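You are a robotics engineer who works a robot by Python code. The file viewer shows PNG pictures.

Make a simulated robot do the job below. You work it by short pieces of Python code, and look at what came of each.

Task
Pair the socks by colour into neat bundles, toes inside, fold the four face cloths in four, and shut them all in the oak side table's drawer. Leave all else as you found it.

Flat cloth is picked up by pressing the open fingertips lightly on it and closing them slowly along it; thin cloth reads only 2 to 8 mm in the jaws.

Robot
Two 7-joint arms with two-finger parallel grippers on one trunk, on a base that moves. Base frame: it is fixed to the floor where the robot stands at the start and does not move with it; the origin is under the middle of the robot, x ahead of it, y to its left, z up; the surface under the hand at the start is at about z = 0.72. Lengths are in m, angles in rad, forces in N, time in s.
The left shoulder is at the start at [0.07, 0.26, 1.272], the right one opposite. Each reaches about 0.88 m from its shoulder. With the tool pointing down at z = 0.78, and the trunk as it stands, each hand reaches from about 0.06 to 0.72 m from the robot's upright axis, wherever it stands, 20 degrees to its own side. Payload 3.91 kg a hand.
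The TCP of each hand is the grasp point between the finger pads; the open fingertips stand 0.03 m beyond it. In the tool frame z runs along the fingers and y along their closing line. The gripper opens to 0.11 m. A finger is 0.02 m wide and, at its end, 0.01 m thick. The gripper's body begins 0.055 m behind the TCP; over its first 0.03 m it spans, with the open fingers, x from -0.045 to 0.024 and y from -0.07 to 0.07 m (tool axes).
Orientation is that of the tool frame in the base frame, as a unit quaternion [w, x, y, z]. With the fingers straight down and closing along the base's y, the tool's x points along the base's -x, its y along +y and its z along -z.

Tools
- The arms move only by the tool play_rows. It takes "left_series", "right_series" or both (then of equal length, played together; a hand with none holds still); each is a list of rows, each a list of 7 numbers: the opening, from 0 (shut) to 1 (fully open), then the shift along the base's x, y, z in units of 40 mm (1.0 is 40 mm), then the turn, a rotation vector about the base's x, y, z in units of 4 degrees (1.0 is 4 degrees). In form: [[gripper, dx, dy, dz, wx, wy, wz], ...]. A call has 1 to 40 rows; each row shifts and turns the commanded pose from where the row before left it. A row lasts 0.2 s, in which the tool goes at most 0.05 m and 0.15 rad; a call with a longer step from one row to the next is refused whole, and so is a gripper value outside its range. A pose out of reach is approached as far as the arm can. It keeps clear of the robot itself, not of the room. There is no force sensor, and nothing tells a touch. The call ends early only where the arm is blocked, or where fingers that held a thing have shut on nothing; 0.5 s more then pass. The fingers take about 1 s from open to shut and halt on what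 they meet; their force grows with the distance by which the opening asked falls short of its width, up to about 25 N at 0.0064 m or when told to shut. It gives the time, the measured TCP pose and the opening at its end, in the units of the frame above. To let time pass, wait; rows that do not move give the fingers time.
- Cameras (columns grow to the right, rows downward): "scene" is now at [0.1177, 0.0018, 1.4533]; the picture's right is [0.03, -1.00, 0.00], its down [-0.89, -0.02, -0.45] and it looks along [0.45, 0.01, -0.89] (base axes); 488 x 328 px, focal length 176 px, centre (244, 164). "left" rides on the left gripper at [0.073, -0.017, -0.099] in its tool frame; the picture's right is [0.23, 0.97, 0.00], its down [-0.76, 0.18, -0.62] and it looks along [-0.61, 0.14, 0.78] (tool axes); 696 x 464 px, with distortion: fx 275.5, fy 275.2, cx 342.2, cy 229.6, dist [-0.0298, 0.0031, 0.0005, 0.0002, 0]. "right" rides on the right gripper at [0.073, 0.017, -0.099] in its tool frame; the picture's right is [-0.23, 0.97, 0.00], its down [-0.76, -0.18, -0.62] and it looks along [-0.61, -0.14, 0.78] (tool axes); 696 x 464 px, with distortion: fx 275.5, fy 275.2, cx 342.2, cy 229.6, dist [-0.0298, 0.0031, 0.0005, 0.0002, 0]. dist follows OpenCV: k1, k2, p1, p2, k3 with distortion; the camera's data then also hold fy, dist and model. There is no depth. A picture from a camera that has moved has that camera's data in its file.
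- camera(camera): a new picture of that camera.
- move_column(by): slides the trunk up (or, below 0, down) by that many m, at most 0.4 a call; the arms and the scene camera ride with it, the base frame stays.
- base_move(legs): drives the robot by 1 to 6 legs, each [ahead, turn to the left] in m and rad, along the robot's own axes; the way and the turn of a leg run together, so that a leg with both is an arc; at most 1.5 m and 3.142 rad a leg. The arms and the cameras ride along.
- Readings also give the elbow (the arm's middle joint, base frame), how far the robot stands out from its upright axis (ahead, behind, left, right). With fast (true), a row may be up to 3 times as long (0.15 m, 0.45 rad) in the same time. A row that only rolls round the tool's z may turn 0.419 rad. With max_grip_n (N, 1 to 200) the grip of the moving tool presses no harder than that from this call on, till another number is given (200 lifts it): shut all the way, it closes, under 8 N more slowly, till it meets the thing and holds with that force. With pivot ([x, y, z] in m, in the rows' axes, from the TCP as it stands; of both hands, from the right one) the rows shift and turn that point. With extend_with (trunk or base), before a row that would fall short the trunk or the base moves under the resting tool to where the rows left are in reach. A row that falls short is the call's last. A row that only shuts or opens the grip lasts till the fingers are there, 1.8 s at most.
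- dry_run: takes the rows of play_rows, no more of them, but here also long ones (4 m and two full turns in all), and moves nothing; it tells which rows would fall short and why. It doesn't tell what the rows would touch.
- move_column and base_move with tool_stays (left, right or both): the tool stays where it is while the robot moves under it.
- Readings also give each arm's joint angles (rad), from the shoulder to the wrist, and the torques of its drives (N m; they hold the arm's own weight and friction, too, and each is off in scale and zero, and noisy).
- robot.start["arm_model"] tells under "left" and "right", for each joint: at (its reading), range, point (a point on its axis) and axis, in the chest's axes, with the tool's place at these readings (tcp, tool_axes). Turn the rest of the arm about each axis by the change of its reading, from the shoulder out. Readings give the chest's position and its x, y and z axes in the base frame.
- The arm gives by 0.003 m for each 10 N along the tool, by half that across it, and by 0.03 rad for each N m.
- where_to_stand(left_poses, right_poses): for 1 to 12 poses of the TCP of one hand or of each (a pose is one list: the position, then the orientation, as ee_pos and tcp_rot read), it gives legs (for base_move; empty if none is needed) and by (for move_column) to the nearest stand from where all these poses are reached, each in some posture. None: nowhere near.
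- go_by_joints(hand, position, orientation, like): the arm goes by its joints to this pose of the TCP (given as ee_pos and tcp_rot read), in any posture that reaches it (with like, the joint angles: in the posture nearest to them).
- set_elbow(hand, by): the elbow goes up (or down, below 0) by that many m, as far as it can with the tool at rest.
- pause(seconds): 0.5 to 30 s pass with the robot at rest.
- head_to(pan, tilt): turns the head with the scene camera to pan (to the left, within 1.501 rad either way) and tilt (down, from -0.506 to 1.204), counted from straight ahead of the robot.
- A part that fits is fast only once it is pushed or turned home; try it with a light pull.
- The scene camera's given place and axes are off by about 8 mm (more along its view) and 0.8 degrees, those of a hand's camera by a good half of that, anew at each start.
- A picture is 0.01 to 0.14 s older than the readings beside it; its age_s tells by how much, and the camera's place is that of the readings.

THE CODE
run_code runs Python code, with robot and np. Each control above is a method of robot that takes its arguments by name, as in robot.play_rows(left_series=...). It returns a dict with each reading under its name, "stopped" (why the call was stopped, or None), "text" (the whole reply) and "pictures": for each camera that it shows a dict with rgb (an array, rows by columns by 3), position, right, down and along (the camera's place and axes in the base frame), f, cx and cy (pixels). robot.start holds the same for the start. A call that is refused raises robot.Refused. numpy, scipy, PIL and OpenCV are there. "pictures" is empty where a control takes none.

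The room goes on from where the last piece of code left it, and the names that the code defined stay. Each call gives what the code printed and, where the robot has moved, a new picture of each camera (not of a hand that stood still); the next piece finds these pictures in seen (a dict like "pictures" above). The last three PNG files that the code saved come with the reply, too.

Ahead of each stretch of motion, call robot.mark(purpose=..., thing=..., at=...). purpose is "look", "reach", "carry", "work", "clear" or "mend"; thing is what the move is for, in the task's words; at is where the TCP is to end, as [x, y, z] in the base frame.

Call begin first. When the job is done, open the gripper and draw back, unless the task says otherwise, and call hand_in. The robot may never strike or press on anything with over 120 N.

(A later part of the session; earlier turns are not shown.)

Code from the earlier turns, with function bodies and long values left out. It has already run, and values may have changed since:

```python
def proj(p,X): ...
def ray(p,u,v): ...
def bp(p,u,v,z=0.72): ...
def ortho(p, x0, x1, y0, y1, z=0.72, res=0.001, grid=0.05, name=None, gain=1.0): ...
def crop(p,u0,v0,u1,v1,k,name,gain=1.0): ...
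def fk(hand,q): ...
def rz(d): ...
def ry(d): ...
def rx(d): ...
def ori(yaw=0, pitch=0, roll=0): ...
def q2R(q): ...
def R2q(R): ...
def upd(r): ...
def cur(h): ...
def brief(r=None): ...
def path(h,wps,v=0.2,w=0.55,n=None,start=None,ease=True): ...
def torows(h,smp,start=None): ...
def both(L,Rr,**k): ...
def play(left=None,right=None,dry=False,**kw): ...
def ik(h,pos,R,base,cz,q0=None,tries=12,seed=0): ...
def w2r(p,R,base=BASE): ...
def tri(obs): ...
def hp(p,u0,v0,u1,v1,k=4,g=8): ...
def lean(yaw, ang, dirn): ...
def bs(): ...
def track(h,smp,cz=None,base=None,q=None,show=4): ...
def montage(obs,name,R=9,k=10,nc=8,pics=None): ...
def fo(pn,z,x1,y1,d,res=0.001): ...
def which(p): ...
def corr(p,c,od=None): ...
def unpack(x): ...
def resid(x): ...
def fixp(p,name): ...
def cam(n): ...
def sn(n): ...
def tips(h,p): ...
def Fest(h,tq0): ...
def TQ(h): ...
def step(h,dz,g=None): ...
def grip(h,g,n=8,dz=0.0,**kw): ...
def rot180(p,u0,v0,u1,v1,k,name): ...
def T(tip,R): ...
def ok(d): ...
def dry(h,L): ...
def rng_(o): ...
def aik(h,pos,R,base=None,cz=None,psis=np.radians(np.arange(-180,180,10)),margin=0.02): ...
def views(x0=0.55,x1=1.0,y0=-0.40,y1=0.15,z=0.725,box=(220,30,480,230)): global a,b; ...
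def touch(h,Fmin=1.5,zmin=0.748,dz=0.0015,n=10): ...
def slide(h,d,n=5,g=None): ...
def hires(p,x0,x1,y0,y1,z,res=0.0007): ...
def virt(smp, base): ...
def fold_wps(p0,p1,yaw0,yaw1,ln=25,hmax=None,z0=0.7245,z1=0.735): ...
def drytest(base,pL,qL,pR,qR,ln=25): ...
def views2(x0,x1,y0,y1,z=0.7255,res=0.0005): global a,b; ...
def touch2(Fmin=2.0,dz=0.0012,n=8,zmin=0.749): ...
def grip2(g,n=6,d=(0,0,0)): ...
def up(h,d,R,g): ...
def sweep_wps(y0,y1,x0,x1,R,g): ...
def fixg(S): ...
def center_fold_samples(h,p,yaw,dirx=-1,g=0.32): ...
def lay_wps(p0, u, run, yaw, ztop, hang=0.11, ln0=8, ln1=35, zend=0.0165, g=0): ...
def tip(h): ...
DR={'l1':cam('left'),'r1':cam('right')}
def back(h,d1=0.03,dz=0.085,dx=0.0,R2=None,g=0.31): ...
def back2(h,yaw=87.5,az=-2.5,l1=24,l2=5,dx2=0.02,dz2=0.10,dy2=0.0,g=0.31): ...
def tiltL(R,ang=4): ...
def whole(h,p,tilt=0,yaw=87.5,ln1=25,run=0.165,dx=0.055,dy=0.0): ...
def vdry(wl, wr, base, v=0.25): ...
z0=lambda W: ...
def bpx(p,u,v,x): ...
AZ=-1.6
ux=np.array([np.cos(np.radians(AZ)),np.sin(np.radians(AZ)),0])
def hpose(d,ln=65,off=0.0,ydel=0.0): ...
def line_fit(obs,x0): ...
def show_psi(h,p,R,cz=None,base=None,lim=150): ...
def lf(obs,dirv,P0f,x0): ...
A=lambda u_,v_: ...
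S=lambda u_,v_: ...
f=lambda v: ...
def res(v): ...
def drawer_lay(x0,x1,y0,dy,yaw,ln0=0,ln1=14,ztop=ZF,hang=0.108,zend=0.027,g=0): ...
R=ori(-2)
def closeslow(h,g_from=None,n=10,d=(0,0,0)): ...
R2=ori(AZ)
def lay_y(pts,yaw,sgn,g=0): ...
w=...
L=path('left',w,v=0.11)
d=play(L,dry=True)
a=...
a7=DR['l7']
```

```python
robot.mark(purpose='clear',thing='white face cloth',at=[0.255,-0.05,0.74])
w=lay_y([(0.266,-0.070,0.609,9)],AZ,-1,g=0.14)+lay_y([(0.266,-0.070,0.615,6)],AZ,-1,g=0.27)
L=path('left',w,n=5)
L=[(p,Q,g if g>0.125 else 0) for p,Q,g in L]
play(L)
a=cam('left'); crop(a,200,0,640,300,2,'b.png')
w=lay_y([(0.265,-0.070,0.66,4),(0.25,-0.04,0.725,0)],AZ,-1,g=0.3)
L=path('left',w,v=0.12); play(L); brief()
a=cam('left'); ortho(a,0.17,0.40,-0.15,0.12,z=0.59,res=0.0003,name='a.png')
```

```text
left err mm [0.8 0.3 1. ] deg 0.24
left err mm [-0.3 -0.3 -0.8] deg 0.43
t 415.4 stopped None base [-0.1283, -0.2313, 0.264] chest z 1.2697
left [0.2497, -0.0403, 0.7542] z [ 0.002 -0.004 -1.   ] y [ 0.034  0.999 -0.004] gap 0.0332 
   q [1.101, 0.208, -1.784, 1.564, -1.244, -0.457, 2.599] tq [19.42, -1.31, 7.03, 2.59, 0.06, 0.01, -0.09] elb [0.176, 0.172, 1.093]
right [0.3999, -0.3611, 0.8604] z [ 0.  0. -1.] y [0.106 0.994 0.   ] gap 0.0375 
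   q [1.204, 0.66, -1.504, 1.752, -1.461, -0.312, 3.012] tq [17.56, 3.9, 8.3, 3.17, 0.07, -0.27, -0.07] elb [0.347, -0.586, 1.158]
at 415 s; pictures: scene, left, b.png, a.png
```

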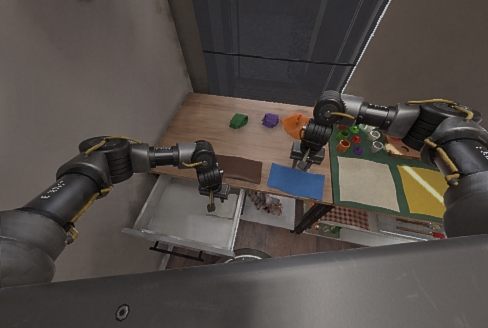

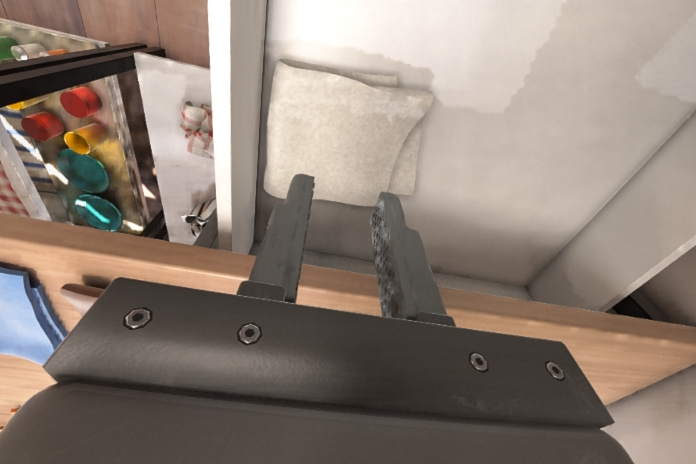

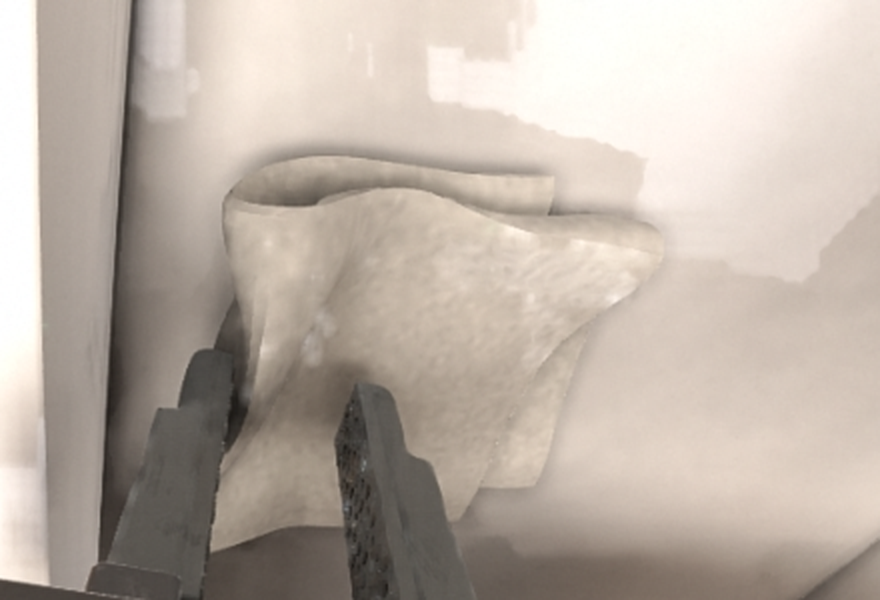

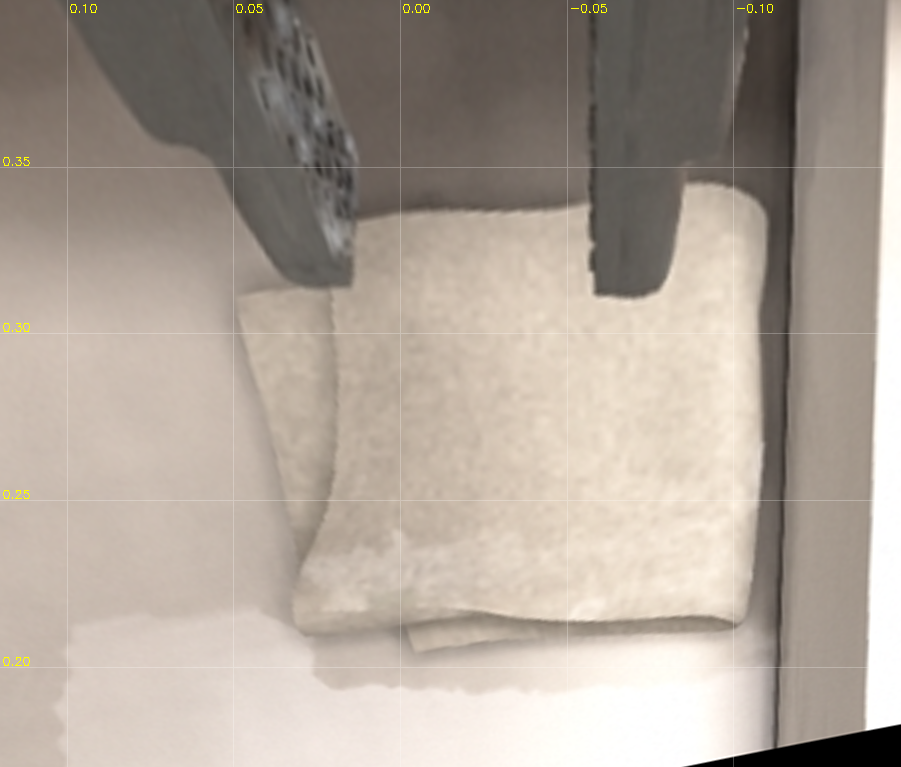

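```python
DR['l9']=a
for base in [(0.0,-0.32,30,1.27),(0.0,-0.32,38,1.25),(0.0,-0.34,33,1.24)]:
    B=(base[0],base[1],np.radians(base[2])); print(base)
    for nm,h,p,R_ in (('brown','left',[0.405,-0.075,0.757],ori(-2)),('brown up','left',[0.38,0.0,0.885],ori(-2)),('hi','left',[0.25,0.24,0.85],ori(-2)),('start','left',[0.25,0.275,0.72],ori(-2)),('end','left',[0.275,0.12,0.635],lean(-2,25,88)),('frontL','left',[0.14,0.275,0.72],ori(-2)),('frontL end','left',[0.14,0.12,0.635],lean(-2,25,88)),
                      ('blue','right',[0.41,-0.36,0.757],ori(174)),('blue up','right',[0.40,-0.35,0.885],ori(174)),('fR','right',[0.16,0.085,0.73],ori(178)),('fR end','right',[0.16,-0.08,0.635],lean(178,15,88))):
        o=[x for x in aik(h,p,R_,B,base[3]) if 40<=x[0]<=150]
        print('  ',nm,len(o),(round(max(E[1] for _,_,E in o),3),round(min(q[6] for _,q,_ in o),1),round(max(q[6] for _,q,_ in o),1)) if o else None)
```

```text
(0.0, -0.32, 30, 1.27)
   brown 7 (np.float64(0.075), np.float64(2.0), np.float64(2.6))
   brown up 6 (np.float64(0.168), np.float64(2.4), np.float64(2.7))
   hi 5 (np.float64(0.297), np.float64(1.7), np.float64(2.0))
   start 11 (np.float64(0.267), np.float64(0.8), np.float64(1.8))
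   end 10 (np.float64(0.15), np.float64(-0.1), np.float64(2.4))
   frontL 8 (np.float64(0.3), np.float64(1.1), np.float64(1.7))
   frontL end 10 (np.float64(0.201), np.float64(-0.6), np.float64(2.4))
   blue 7 (np.float64(-0.474), np.float64(-2.9), np.float64(0.5))
   blue up 4 (np.float64(-0.448), np.float64(0.8), np.float64(0.8))
   fR 0 None
   fR end 6 (np.float64(-0.265), np.float64(-0.5), np.float64(0.4))
(0.0, -0.32, 38, 1.25)
   brown 8 (np.float64(0.048), np.float64(1.9), np.float64(2.5))
   brown up 6 (np.float64(0.143), np.float64(2.3), np.float64(2.7))
   hi 6 (np.float64(0.277), np.float64(1.7), np.float64(2.0))
   start 11 (np.float64(0.244), np.float64(0.8), np.float64(1.8))
   end 10 (np.float64(0.134), np.float64(-0.0), np.float64(2.3))
   frontL 8 (np.float64(0.286), np.float64(1.2), np.float64(1.8))
   frontL end 10 (np.float64(0.191), np.float64(-0.6), np.float64(2.4))
   blue 8 (np.float64(-0.465), np.float64(-2.7), np.float64(0.5))
   blue up 0 None
   fR 0 None
   fR end 8 (np.float64(-0.187), np.float64(-0.3), np.float64(0.9))
(0.0, -0.34, 33, 1.24)
   brown 8 (np.float64(0.067), np.float64(2.0), np.float64(2.7))
   brown up 5 (np.float64(0.152), np.float64(2.4), np.float64(2.6))
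   hi 5 (np.float64(0.274), np.float64(1.7), np.float64(1.9))
   start 10 (np.float64(0.247), np.float64(0.9), np.float64(1.8))
   end 10 (np.float64(0.144), np.float64(-0.2), np.float64(2.3))
   frontL 8 (np.float64(0.281), np.float64(1.1), np.float64(1.7))
   frontL end 10 (np.float64(0.196), np.float64(-0.7), np.float64(2.4))
   blue 5 (np.float64(-0.463), np.float64(0.5), np.float64(0.6))
   blue up 4 (np.float64(-0.439), np.float64(0.9), np.float64(0.9))
   fR 0 None
   fR end 6 (np.float64(-0.258), np.float64(-0.3), np.float64(0.6))
at 415 s; pictures: none, as the robot has not moved
```

```python
robot.mark(purpose='reach',thing='brown face cloth',at=[0.405,-0.07,0.80])
L=path('left',[(np.array([0.27,-0.04,0.81]),ori(-8),0.6),(np.array([0.35,-0.09,0.835]),ori(-18),0.64)],v=0.16)
d=play(L,dry=True)
if ok(d):
    play(L)
    upd(robot.base_move(legs=[[0,-0.945],[0.165,0],[0,1.257]])); brief()
    a=cam('left'); ortho(a,0.30,0.54,-0.26,0.10,z=0.729,res=0.0004,name='a.png')
```

```text
dry: [6] every row is in reach
left err mm [0.1 0.1 0.7] deg 0.26
t 424.0 stopped None base [-0.0042, -0.332, 0.564] chest z 1.2695
left [0.4126, -0.0535, 0.8351] z [ 0.     0.004 -1.   ] y [0.01  1.    0.004] gap 0.0699 
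   q [1.368, -0.031, -1.883, 1.297, -1.223, -0.117, 2.332] tq [22.74, -1.85, 7.19, 0.04, -0.11, -0.01, -0.04] elb [0.247, 0.089, 1.1839]
right [0.5405, -0.2971, 0.8599] z [-0.002 -0.    -1.   ] y [-0.193  0.981  0.   ] gap 0.0375 
   q [1.204, 0.658, -1.503, 1.752, -1.464, -0.311, 3.012] tq [17.27, 4.47, 8.71, 3.3, 0.15, -0.26, -0.11] elb [0.5571, -0.527, 1.157]
at 424 s; pictures: scene, right, left, a.png
```

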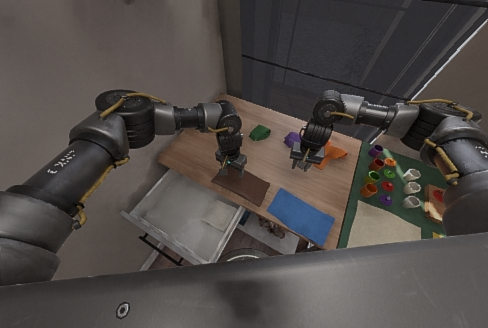

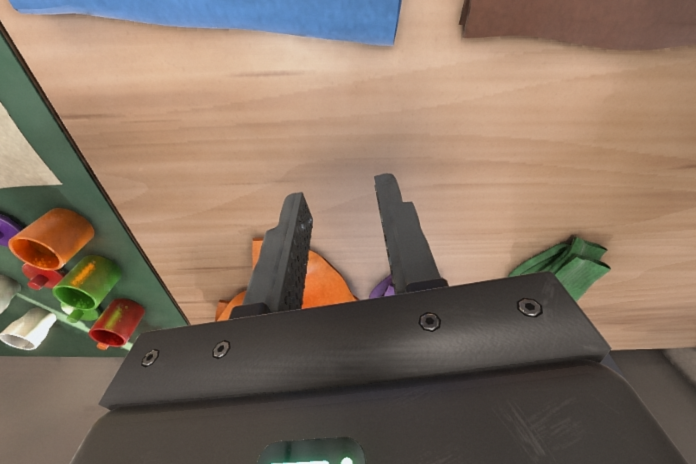

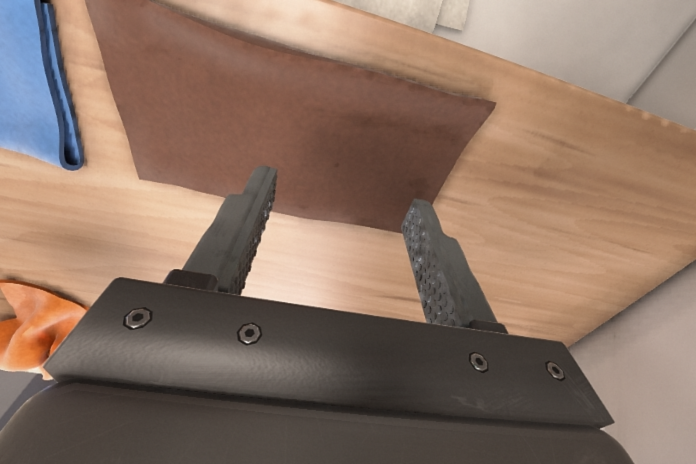

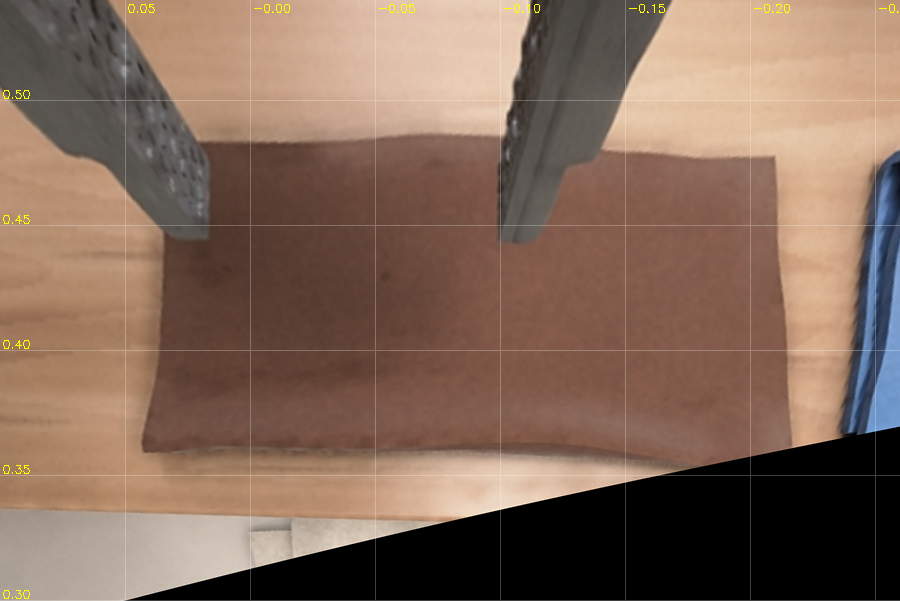

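```python
R=ori(-1.5)
robot.mark(purpose='reach',thing='brown face cloth',at=[0.411,-0.08,0.757])
L=path('left',[(np.array([0.411,-0.077,0.785]),R,0.64),(np.array([0.411,-0.080,0.7595]),R,0.64)],v=0.1); play(L)
tq0=TQ('left'); step('left',-0.003); F=Fest('left',tq0); print(F,cur('left')[0])
if F<3.5: step('left',-0.001); F=Fest('left',tq0); print(F,cur('left')[0])
robot.mark(purpose='work',thing='brown face cloth: pinch its middle',at=[0.411,-0.08,0.757])
closeslow('left',n=11); brief()
a=cam('left'); ortho(a,0.32,0.52,-0.24,0.08,z=0.727,res=0.0004,name='a.png')
```

```text
left err mm [0.  0.3 0.1] deg 0.27
2.1676022499415484 [ 0.4111 -0.0799  0.7577]
2.658510880592563 [ 0.4111 -0.0799  0.757 ]
t 431.7 stopped None base [-0.0041, -0.332, 0.562] chest z 1.2695
left [0.4112, -0.0804, 0.7598] z [ 0.008 -0.004 -1.   ] y [ 0.026  1.    -0.004] gap 0.0119 
   q [1.218, -0.117, -1.946, 1.096, -1.112, -0.166, 2.217] tq [16.53, -1.73, 4.31, 0.54, -0.08, 0.09, -0.01] elb [0.245, 0.05, 1.131]
right [0.5397, -0.2973, 0.8604] z [ 0.  0. -1.] y [-0.193  0.981  0.   ] gap 0.0375 
   q [1.203, 0.658, -1.503, 1.751, -1.463, -0.312, 3.012] tq [17.84, 4.27, 8.47, 3.1, -0.01, -0.26, -0.04] elb [0.5571, -0.527, 1.157]
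at 432 s; pictures: scene, left, a.png
```

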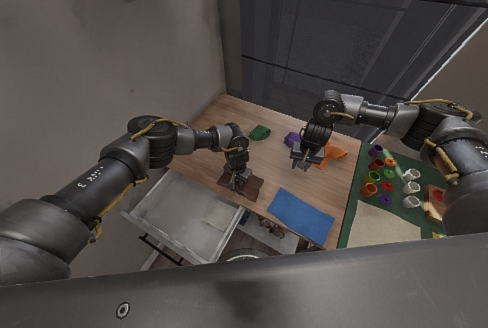

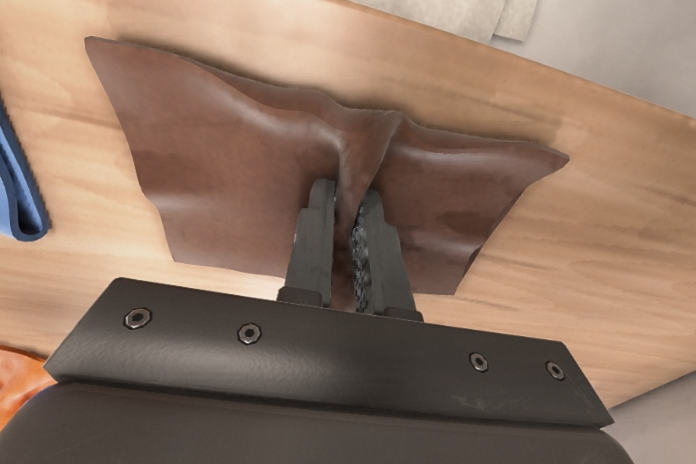

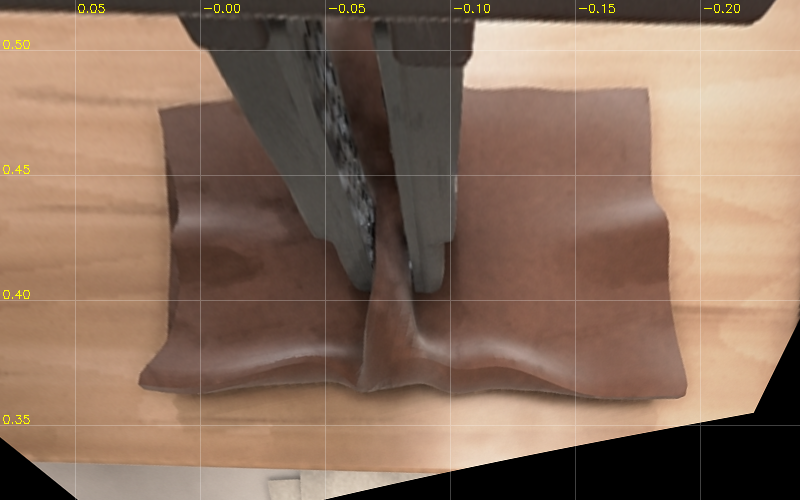

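```python
robot.mark(purpose='carry',thing='brown face cloth',at=[0.248,0.255,0.77])
R2=ori(AZ)
L=path('left',[(np.array([0.411,-0.080,0.825]),R,0),(np.array([0.40,-0.06,0.872]),R,0),(np.array([0.31,0.09,0.875]),R2,0),(np.array([0.252,0.22,0.83]),R2,0),(np.array([0.246,0.255,0.765]),R2,0)],v=0.16)
d=play(L,dry=True)
if ok(d):
    play(L); brief()
    a=cam('left'); crop(a,220,20,480,300,3,'a.png')
    s=cam('scene'); crop(s,110,140,260,270,7,'c.png',1.6)
```

```text
dry: [20] every row is in reach
left err mm [ 0.2  0.8 -5.1] deg 0.5
t 436.2 stopped None base [-0.0042, -0.332, 0.562] chest z 1.2694
left [0.2462, 0.2558, 0.7599] z [-0.006  0.006 -1.   ] y [0.03  1.    0.006] gap 0.0105 
   q [1.295, 0.641, -2.021, 1.307, -0.927, -0.068, 1.672] tq [22.26, 3.38, 6.28, 0.14, -0.1, -0.04, 0.0] elb [0.062, 0.261, 1.169]
right [0.5403, -0.2969, 0.8601] z [-0.002 -0.    -1.   ] y [-0.191  0.982  0.   ] gap 0.0375 
   q [1.204, 0.658, -1.503, 1.752, -1.464, -0.311, 3.012] tq [17.54, 3.76, 8.37, 2.92, 0.02, -0.26, -0.04] elb [0.5571, -0.527, 1.157]
at 436 s; pictures: scene, left, a.png, c.png
```

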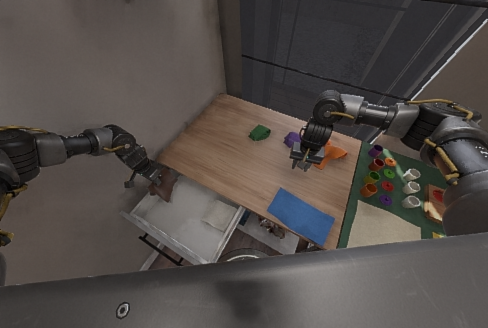

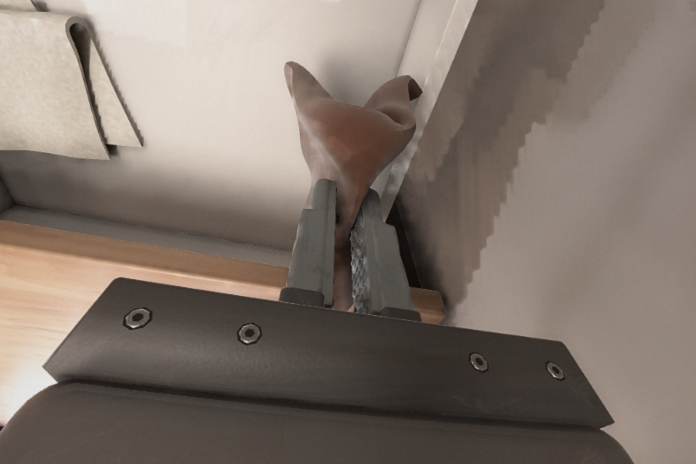

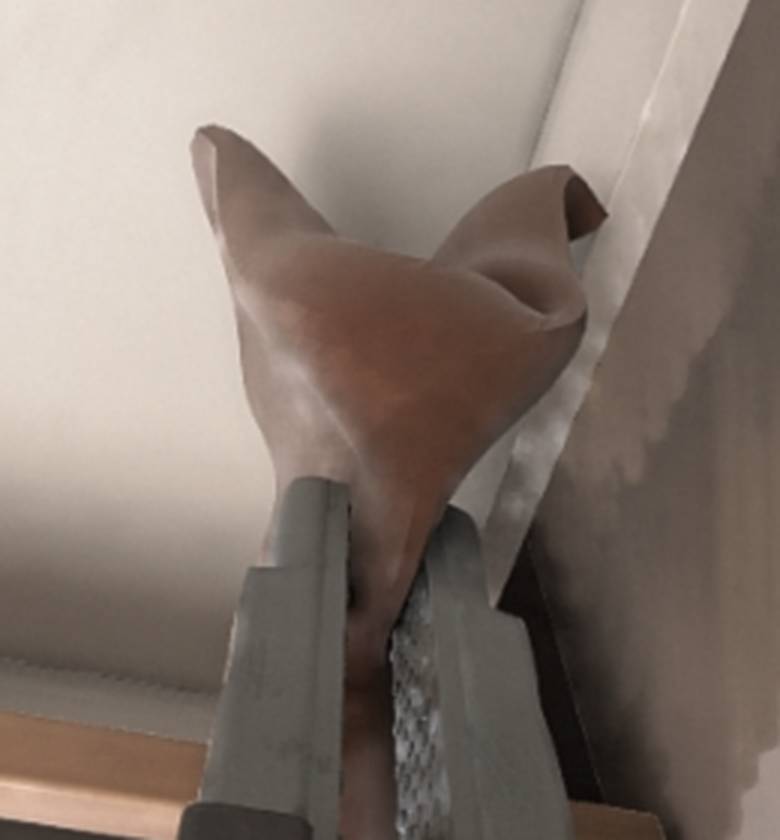

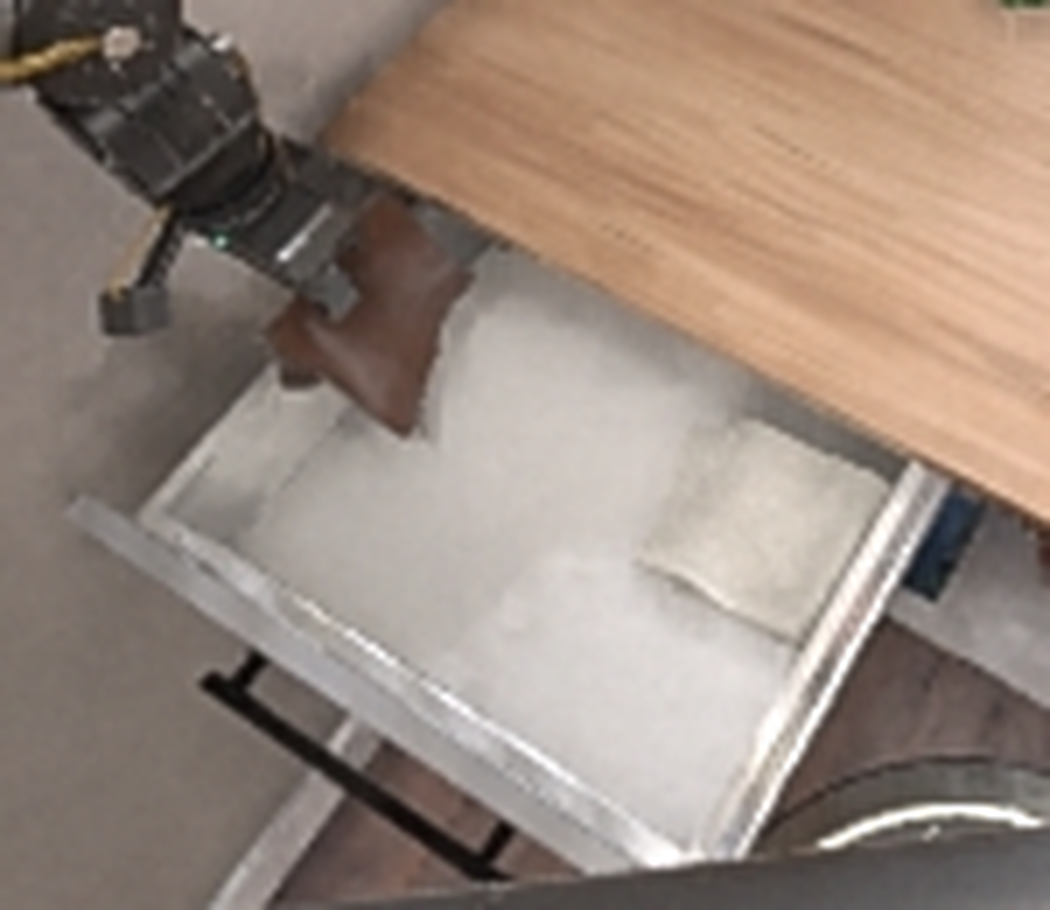

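```python
robot.mark(purpose='carry',thing='brown face cloth: lay it folded in the drawer',at=[0.28,0.095,0.63])
w=lay_y([(0.246,0.248,0.70,14),(0.248,0.228,0.668,24),(0.256,0.180,0.648,29)],AZ,-1)
w2=lay_y([(0.274,0.14,0.624,32),(0.281,0.112,0.602,33)],AZ,-1)
d=play(path('left',w+w2,v=0.11),dry=True)
if ok(d):
    play(path('left',w,v=0.11)); brief()
    a=cam('left'); crop(a,200,0,640,300,2,'a.png')
```

```text
dry: [13] every row is in reach
left err mm [ 0.  -0.3  0.7] deg 0.17
t 438.5 stopped None base [-0.0042, -0.332, 0.562] chest z 1.2695
left [0.2556, 0.1652, 0.6749] z [ 0.015  0.482 -0.876] y [0.025 0.876 0.483] gap 0.01 
   q [1.075, 0.293, -2.115, 1.283, -1.049, -0.724, 2.117] tq [20.44, 0.39, 4.52, 0.5, -0.57, -0.42, -0.04] elb [0.138, 0.168, 1.08]
right [0.5402, -0.2968, 0.8602] z [-0.002 -0.    -1.   ] y [-0.193  0.981  0.   ] gap 0.0375 
   q [1.204, 0.658, -1.503, 1.752, -1.464, -0.311, 3.012] tq [16.86, 4.33, 8.47, 3.07, 0.11, -0.35, -0.05] elb [0.5571, -0.527, 1.157]
at 439 s; pictures: scene, left, a.png
```

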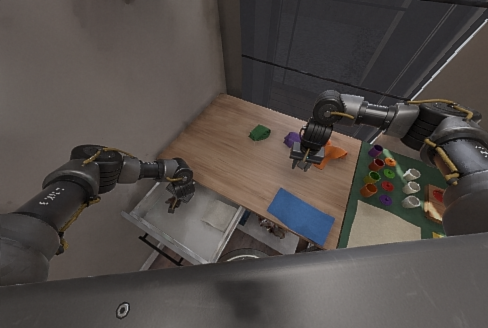

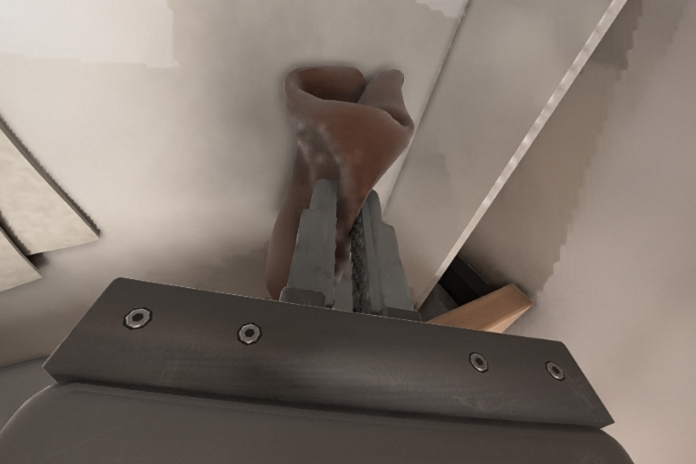

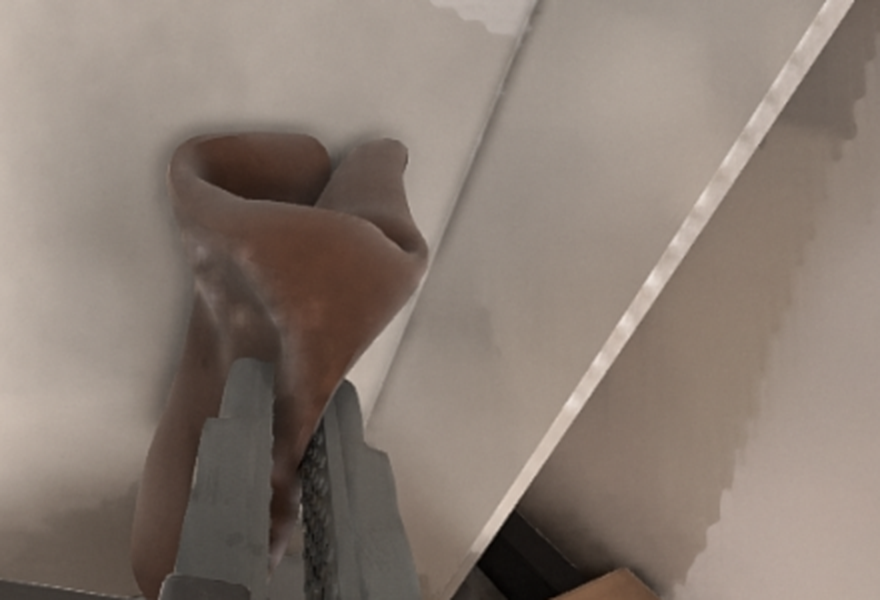

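```python
play(path('left',w2,v=0.1)); brief()
a=cam('left'); crop(a,200,0,640,300,2,'b.png')
robot.mark(purpose='clear',thing='brown face cloth',at=[0.25,0.09,0.76])
grip('left',0.24,n=2,dz=0.002)
t_=tip('left'); w=lay_y([(0.280,0.092,0.622,30),(0.272,0.082,0.665,15),(0.25,0.09,0.73,0)],AZ,-1,g=0.26)
play(path('left',w,v=0.12)); brief()
a=cam('left'); ortho(a,0.17,0.40,-0.13,0.31,z=0.59,res=0.0004,name='a.png')
```

```text
left err mm [-0.6  0.1 -0.3] deg 0.13
t 440.2 stopped None base [-0.0042, -0.332, 0.562] chest z 1.2695
left [0.2799, 0.0958, 0.6269] z [ 0.014  0.544 -0.839] y [0.025 0.838 0.545] gap 0.0097 
   q [0.92, 0.054, -2.098, 0.972, -1.066, -0.778, 2.119] tq [18.17, -3.03, 4.1, 0.45, -0.46, -0.4, -0.08] elb [0.164, 0.078, 1.027]
right [0.5402, -0.2968, 0.8601] z [-0.002 -0.    -1.   ] y [-0.193  0.981  0.   ] gap 0.0375 
   q [1.204, 0.658, -1.503, 1.752, -1.464, -0.311, 3.012] tq [17.42, 4.58, 8.42, 3.26, 0.05, -0.27, -0.04] elb [0.5571, -0.527, 1.157]
left err mm [-0.3 -0.3  0.5] deg 0.16
t 443.1 stopped None base [-0.0042, -0.332, 0.562] chest z 1.2687
left [0.2497, 0.0897, 0.7605] z [-0.002  0.002 -1.   ] y [0.028 1.    0.002] gap 0.0297 
   q [1.176, 0.518, -1.857, 1.672, -1.119, -0.387, 2.091] tq [20.38, 2.22, 6.96, 2.14, -0.1, 0.1, 0.01] elb [0.092, 0.231, 1.129]
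right [0.5403, -0.297, 0.86] z [-0.002 -0.    -1.   ] y [-0.191  0.982  0.   ] gap 0.0375 
   q [1.204, 0.658, -1.503, 1.752, -1.464, -0.311, 3.014] tq [17.51, 4.07, 8.47, 3.39, -0.02, -0.28, -0.04] elb [0.5571, -0.527, 1.157]
at 443 s; pictures: scene, left, b.png, a.png
```

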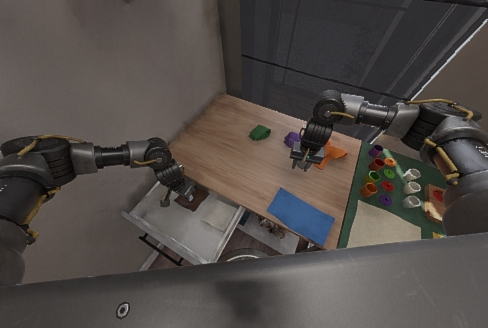

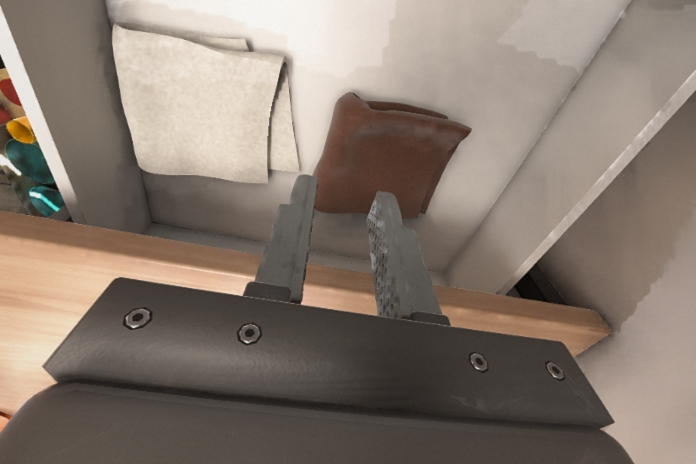

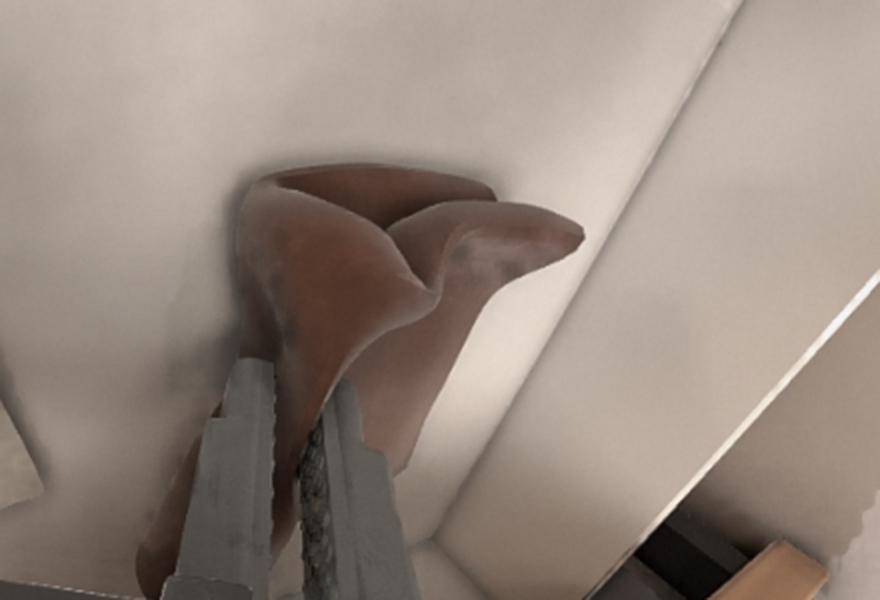

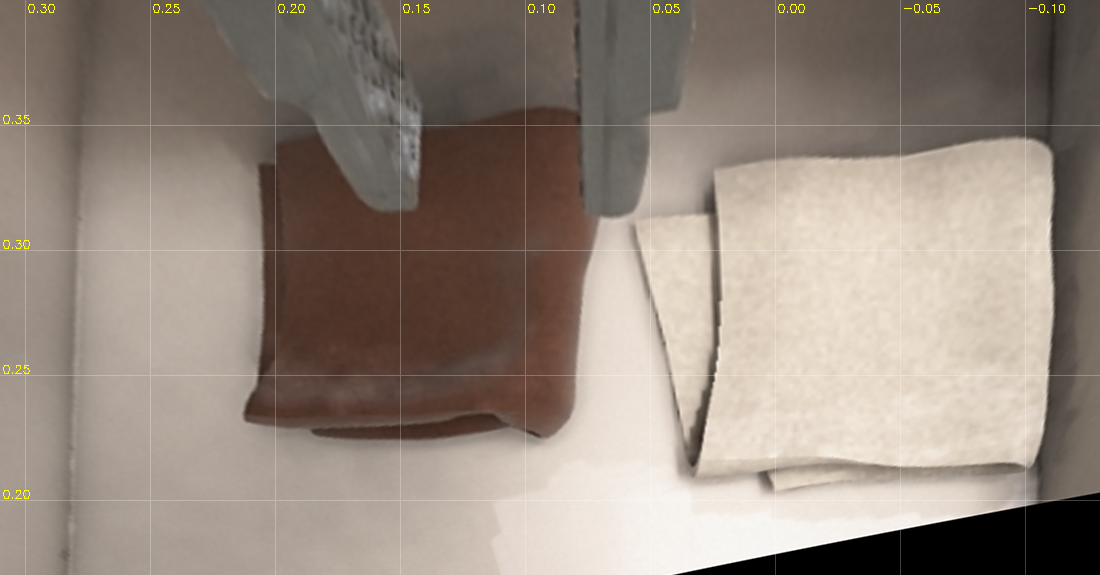

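```python
DR['l10']=a
robot.mark(purpose='reach',thing='blue face cloth',at=[0.41,-0.355,0.80])
wl=[(np.array([0.27,0.0,0.815]),ori(45),0.5),(np.array([0.35,-0.20,0.845]),ori(115),0.64),(np.array([0.405,-0.352,0.82]),ori(174),0.64)]
wr=[(np.array([0.68,-0.43,0.875]),lean(5,33,5),0.34)]
L=path('left',wl,v=0.2,w=0.68); Rr=path('right',wr,v=0.2,n=10); Rr=Rr+[Rr[-1]]*(len(L)-len(Rr))
d=play(L,Rr,dry=True)
if ok(d):
    play(L,Rr); brief()
    a=cam('left'); ortho(a,0.28,0.52,-0.54,-0.20,z=0.729,res=0.0004,name='a.png')
    b=cam('right'); crop(b,100,0,600,330,2,'b.png')
```

```text
dry: [28, 28] left hand would fall short: row 7, 8, 9, 10, 11, 12, 13, 14, 15, 16, 17, 18, 19, 20, 21, 22, 23, 24, 25, 26, 27, 28 (row 7: joint 5, 7 at its end (1 is at the shoulder); short by 0.006 m and 0.052 rad; no clear posture reaches the last pose from here; it does with the tool turned by [-0.401, -0.332, 0.0] rad about the base axes; with extend_with the robot looks for a place from which the rows are in reach)
at 443 s; pictures: scene
```

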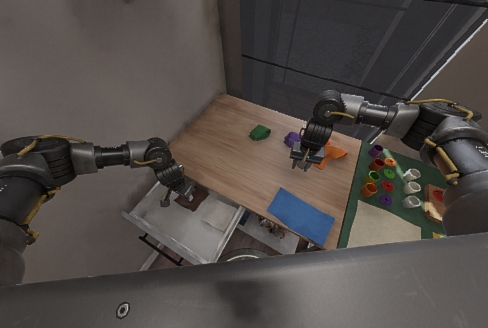

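```python
def tdry(h,w,v=0.3):
    L=path(h,w,v=v,w=0.7); 
    if len(L)>40: L=L[1::2]
    t=robot.dry_run(**{h+'_series':torows(h,L)})['text']; print(h,len(L),t[:300])
wl=[(np.array([0.27,0.0,0.815]),ori(-50),0.5),(np.array([0.35,-0.20,0.845]),ori(-120),0.64),(np.array([0.40,-0.30,0.80]),ori(-186),0.64)]
tdry('left',wl)
wl=[(np.array([0.27,0.0,0.815]),ori(-4),0.5),(np.array([0.35,-0.20,0.845]),ori(-6),0.64),(np.array([0.405,-0.352,0.76]),ori(-6),0.64)]
tdry('left',wl)
wr=[(np.array([0.47,-0.33,0.85]),ori(90),0.64),(np.array([0.41,-0.355,0.80]),ori(174),0.64),(np.array([0.41,-0.355,0.757]),ori(174),0.64),(np.array([0.40,-0.34,0.875]),ori(174),0.64),(np.array([0.25,-0.10,0.86]),ori(178),0.64),(np.array([0.16,0.07,0.77]),lean(178,8,88),0.64)]+lay_y([(0.16,0.075,0.70,14),(0.16,0.06,0.668,20),(0.16,0.015,0.648,20),(0.16,-0.03,0.626,18),(0.16,-0.068,0.607,14)],178.4,-1,0.64)
tdry('right',wr)
```

```text
left 28 left hand would fall short: row 23, 24, 25, 26, 27 (row 23: the arm would meet the robot's body; short by 0.01 m and 0.087 rad; no clear posture reaches the last pose from here; it does with the tool turned by [-0.209, -0.157, 0.0] rad about the base axes; with extend_with the robot looks for a plac
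left 13 left hand would fall short: row 10, 11, 12, 13 (row 10: the arm would meet the robot's body; short by 0.02 m and 0.0 rad; no clear posture reaches the last pose from here; it does with the tool turned by [-0.401, -0.332, 0.0] rad about the base axes; with extend_with the robot looks for a place from
right 30 right hand would fall short: row 26, 27, 28, 29 (row 26: the arm would meet the robot's body; short by 0.081 m and 0.035 rad; another posture of the arm reaches the last pose; with extend_with the robot looks for a place from which the rows are in reach)
at 443 s; pictures: scene
```

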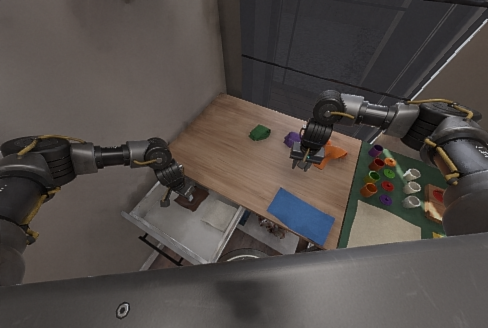

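```python
def vd(h,w,base): 
    print(base[2:],end=' '); tdry(h,virt(w,base))
for yawb in (-6,):
  wl=[(np.array([0.40,-0.25,0.83]),ori(yawb),0.64),(np.array([0.41,-0.355,0.757]),ori(yawb),0.64),(np.array([0.40,-0.34,0.875]),ori(yawb),0.64),(np.array([0.30,0.0,0.87]),ori(-2),0.64),(np.array([0.17,0.25,0.77]),ori(-2),0.64)]+lay_y([(0.168,0.248,0.70,14),(0.168,0.228,0.668,24),(0.168,0.18,0.648,29),(0.168,0.14,0.624,32),(0.168,0.112,0.602,33)],AZ,-1,0.64)
  for hd in (12,5,-3):
    vd('left',wl,(-0.004,-0.332,hd,1.269))
```

```text
(12, 1.269) left 21 left hand would fall short: row 9, 10, 11 (row 9: joint 5, 7 at its end (1 is at the shoulder); short by 0.039 m and 0.0 rad; another posture of the arm reaches the last pose; with extend_with the robot looks for a place from which the rows are in reach)
(5, 1.269) left 21 left hand would fall short: row 7, 8, 9, 10, 11, 12, 13, 14 (row 7: joint 5, 7 at its end (1 is at the shoulder); short by 0.022 m and 0.0 rad; another posture of the arm reaches the last pose; with extend_with the robot looks for a place from which the rows are in reach)
(-3, 1.269) left 22 left hand would fall short: row 4, 7, 8, 9, 10, 11, 12, 13, 14, 15 (row 4: joint 5, 7 at its end (1 is at the shoulder); short by 0.015 m and 0.052 rad; another posture of the arm reaches the last pose; with extend_with the robot looks for a place from which the rows are in reach)
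at 443 s; pictures: scene
```

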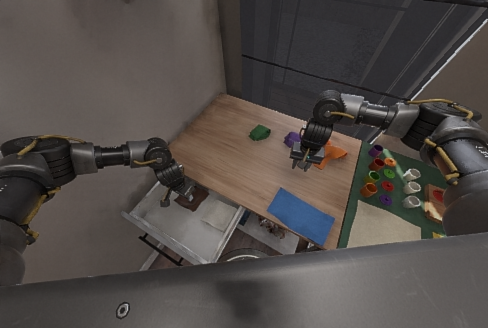

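```python
yawb=-186
def blue_w(g=0.64):
    return [(np.array([0.41,-0.355,0.757]),ori(yawb),g),(np.array([0.40,-0.34,0.875]),ori(yawb),g),(np.array([0.33,0.0,0.86]),ori(-182),g),(np.array([0.17,0.25,0.77]),ori(-182),g)]+lay_y([(0.168,0.248,0.70,14),(0.168,0.228,0.668,24),(0.168,0.18,0.648,29),(0.168,0.14,0.624,32),(0.168,0.112,0.602,33)],AZ-180,-1,g)
for hd,cz in ((14,1.269),(8,1.269),(2,1.269),(8,1.32)):
    wl=[(np.array([0.33,0.0,0.82]),ori(-70+hd-32),0.64),(np.array([0.38,-0.2,0.83]),ori(-140),0.64)]+blue_w()
    vd('left',wl,(-0.004,-0.332,hd,cz))
```

```text
(14, 1.269) left 35 every row is in reach
(8, 1.269) left 32 every row is in reach
(2, 1.269) left 32 every row is in reach
(8, 1.32) left 32 every row is in reach
at 443 s; pictures: scene
```

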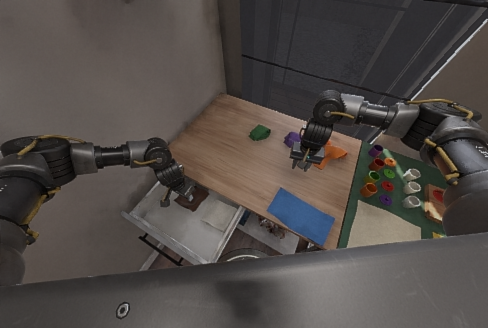

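```python
robot.mark(purpose='reach',thing='blue face cloth',at=[0.41,-0.352,0.80])
L=path('left',[(np.array([0.26,0.06,0.815]),ori(-35),0.5),(np.array([0.30,0.0,0.83]),ori(-80),0.64)],v=0.2,w=0.68)
d=play(L,dry=True)
if ok(d):
    play(L); upd(robot.base_move(legs=[[0,-0.475]])); brief()
    wl=[(np.array([0.405,-0.352,0.815]),ori(-186),0.64)]
    wr=[(np.array([0.66,-0.46,0.88]),lean(8,33,12),0.34)]
    L,Rr=both(wl,wr,v=0.2,w=0.68)
    d=play(L,Rr,dry=True)
    if ok(d):
        play(L,Rr); brief()
        a=cam('left'); ortho(a,0.28,0.52,-0.54,-0.20,z=0.729,res=0.0004,name='a.png')
        b=cam('right'); crop(b,100,0,600,330,2,'b.png')
```

```text
dry: [13] every row is in reach
left err mm [ 0.5  0.2 -0.5] deg 0.38
t 448.0 stopped None base [-0.0053, -0.328, 0.096] chest z 1.2694
left [0.418, -0.1736, 0.829] z [-0.006  0.001 -1.   ] y [ 0.957 -0.29  -0.006] gap 0.0697 
   q [1.377, 0.264, -1.95, 1.777, -1.187, -0.264, 1.108] tq [21.52, 0.0, 7.37, 1.1, 0.04, 0.02, -0.05] elb [0.396, 0.04, 1.187]
right [0.4957, -0.5484, 0.8604] z [-0.002  0.    -1.   ] y [ 0.277  0.961 -0.   ] gap 0.0375 
   q [1.203, 0.66, -1.501, 1.754, -1.464, -0.311, 3.012] tq [18.09, 3.91, 8.14, 2.94, -0.08, -0.26, -0.01] elb [0.406, -0.762, 1.157]
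dry: [13, 13] every row is in reach
left err mm [-0.2 -1.  -0.2] deg 0.19
right err mm [ 0.2 -0.3 -0.1] deg 0.36
t 451.2 stopped None base [-0.0053, -0.328, 0.096] chest z 1.2678
left [0.4048, -0.353, 0.8148] z [ 0.     0.002 -1.   ] y [-0.102 -0.995 -0.002] gap 0.0697 
   q [1.386, -0.23, -2.053, 1.45, -1.115, -0.129, -0.072] tq [19.49, -2.24, 7.09, 0.58, 0.1, -0.1, 0.01] elb [0.403, -0.145, 1.187]
right [0.6602, -0.4603, 0.8799] z [ 0.536  0.109 -0.837] y [-0.149  0.988  0.033] gap 0.0375 
   q [1.353, 0.497, -1.778, 1.517, -0.824, -0.606, 2.37] tq [20.93, 3.16, 9.61, 1.94, 0.74, -0.57, -0.03] elb [0.441, -0.704, 1.187]
at 451 s; pictures: scene, right, left, a.png, b.png
```

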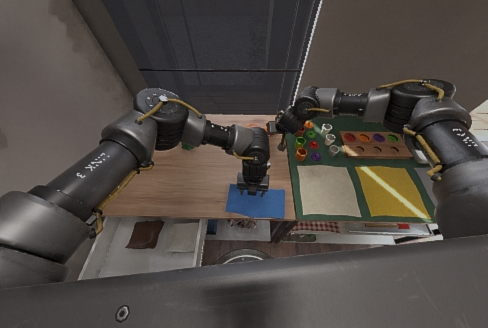

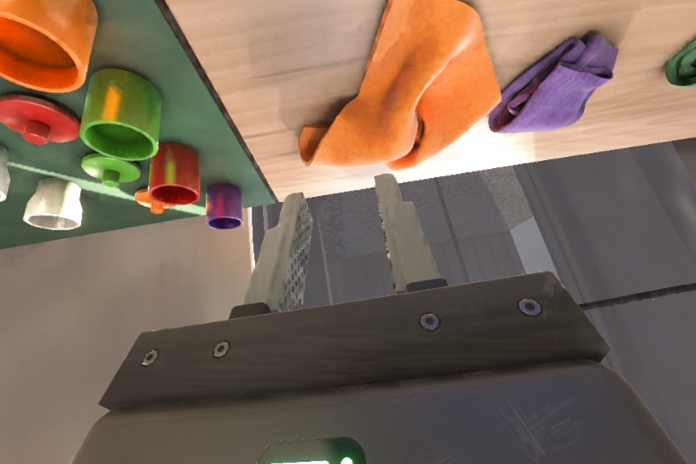

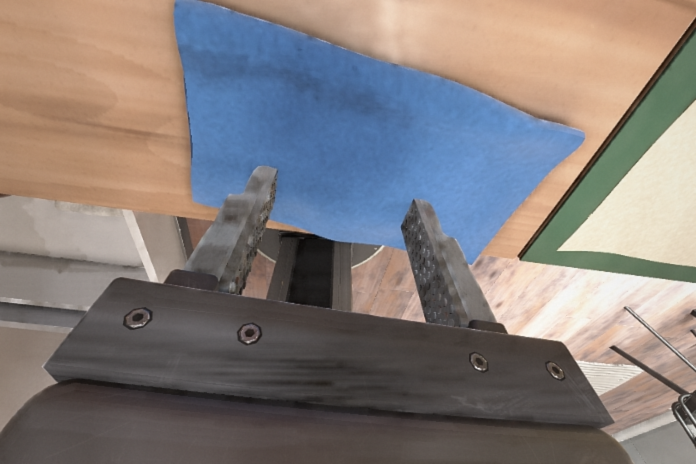

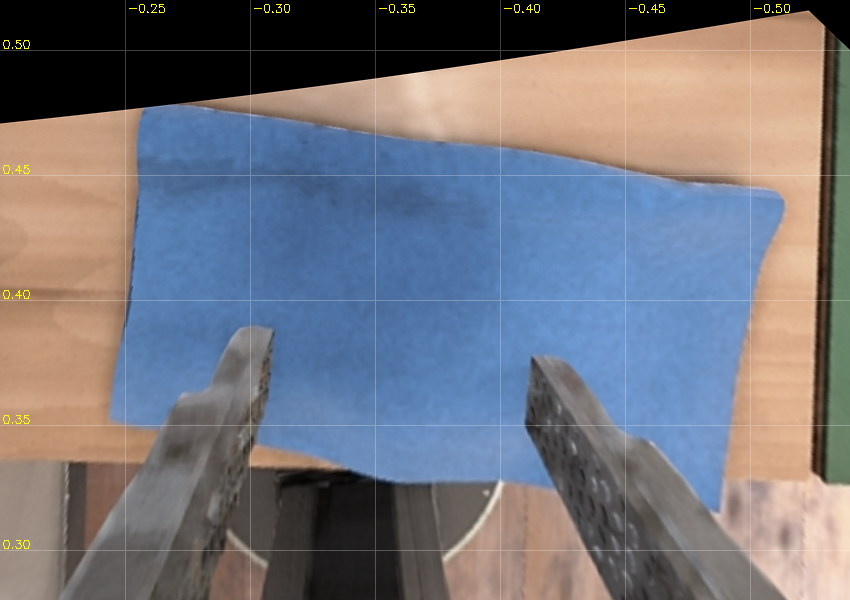

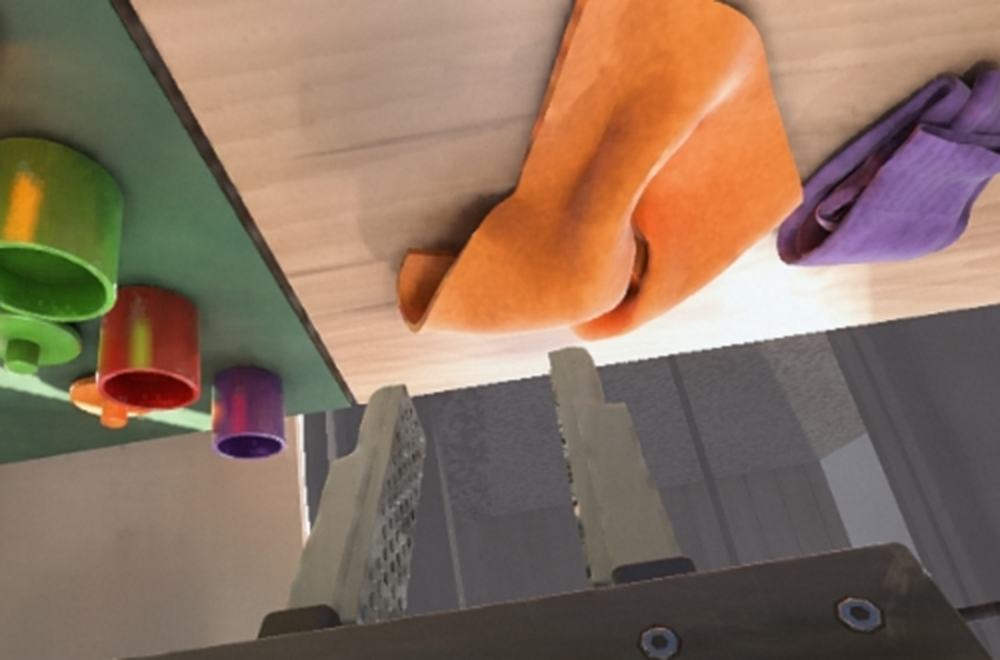

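```python
OR={'r1':b}
R=ori(-187)
robot.mark(purpose='reach',thing='blue face cloth',at=[0.413,-0.357,0.757])
L=path('left',[(np.array([0.412,-0.3565,0.78]),R,0.64),(np.array([0.413,-0.357,0.7595]),R,0.64)],v=0.1); play(L)
tq0=TQ('left'); step('left',-0.003); F=Fest('left',tq0); print(F,cur('left')[0])
if F<2.5: step('left',-0.001); F=Fest('left',tq0); print(F,cur('left')[0])
robot.mark(purpose='work',thing='blue face cloth: pinch its middle',at=[0.413,-0.357,0.757])
closeslow('left',n=11); brief()
a=cam('left'); ortho(a,0.28,0.52,-0.54,-0.20,z=0.727,res=0.0004,name='a.png')
```

```text
left err mm [ 0.  0. -0.] deg 0.28
2.26604078741903 [ 0.4129 -0.3569  0.7577]
2.0718191602695044 [ 0.4129 -0.357   0.7571]
t 458.6 stopped None base [-0.0053, -0.328, 0.098] chest z 1.2695
left [0.413, -0.3561, 0.7588] z [-0.002  0.    -1.   ] y [-0.12  -0.993  0.   ] gap 0.0108 
   q [1.229, -0.246, -2.051, 1.227, -1.096, -0.183, -0.276] tq [17.3, -3.52, 5.04, -0.12, 0.29, -0.24, 0.02] elb [0.385, -0.152, 1.135]
right [0.6596, -0.4603, 0.8804] z [ 0.536  0.109 -0.837] y [-0.149  0.988  0.033] gap 0.0375 
   q [1.351, 0.496, -1.78, 1.515, -0.82, -0.606, 2.368] tq [20.61, 2.58, 9.0, 2.27, 0.84, -0.69, -0.04] elb [0.44, -0.704, 1.187]
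at 459 s; pictures: scene, left, a.png
```

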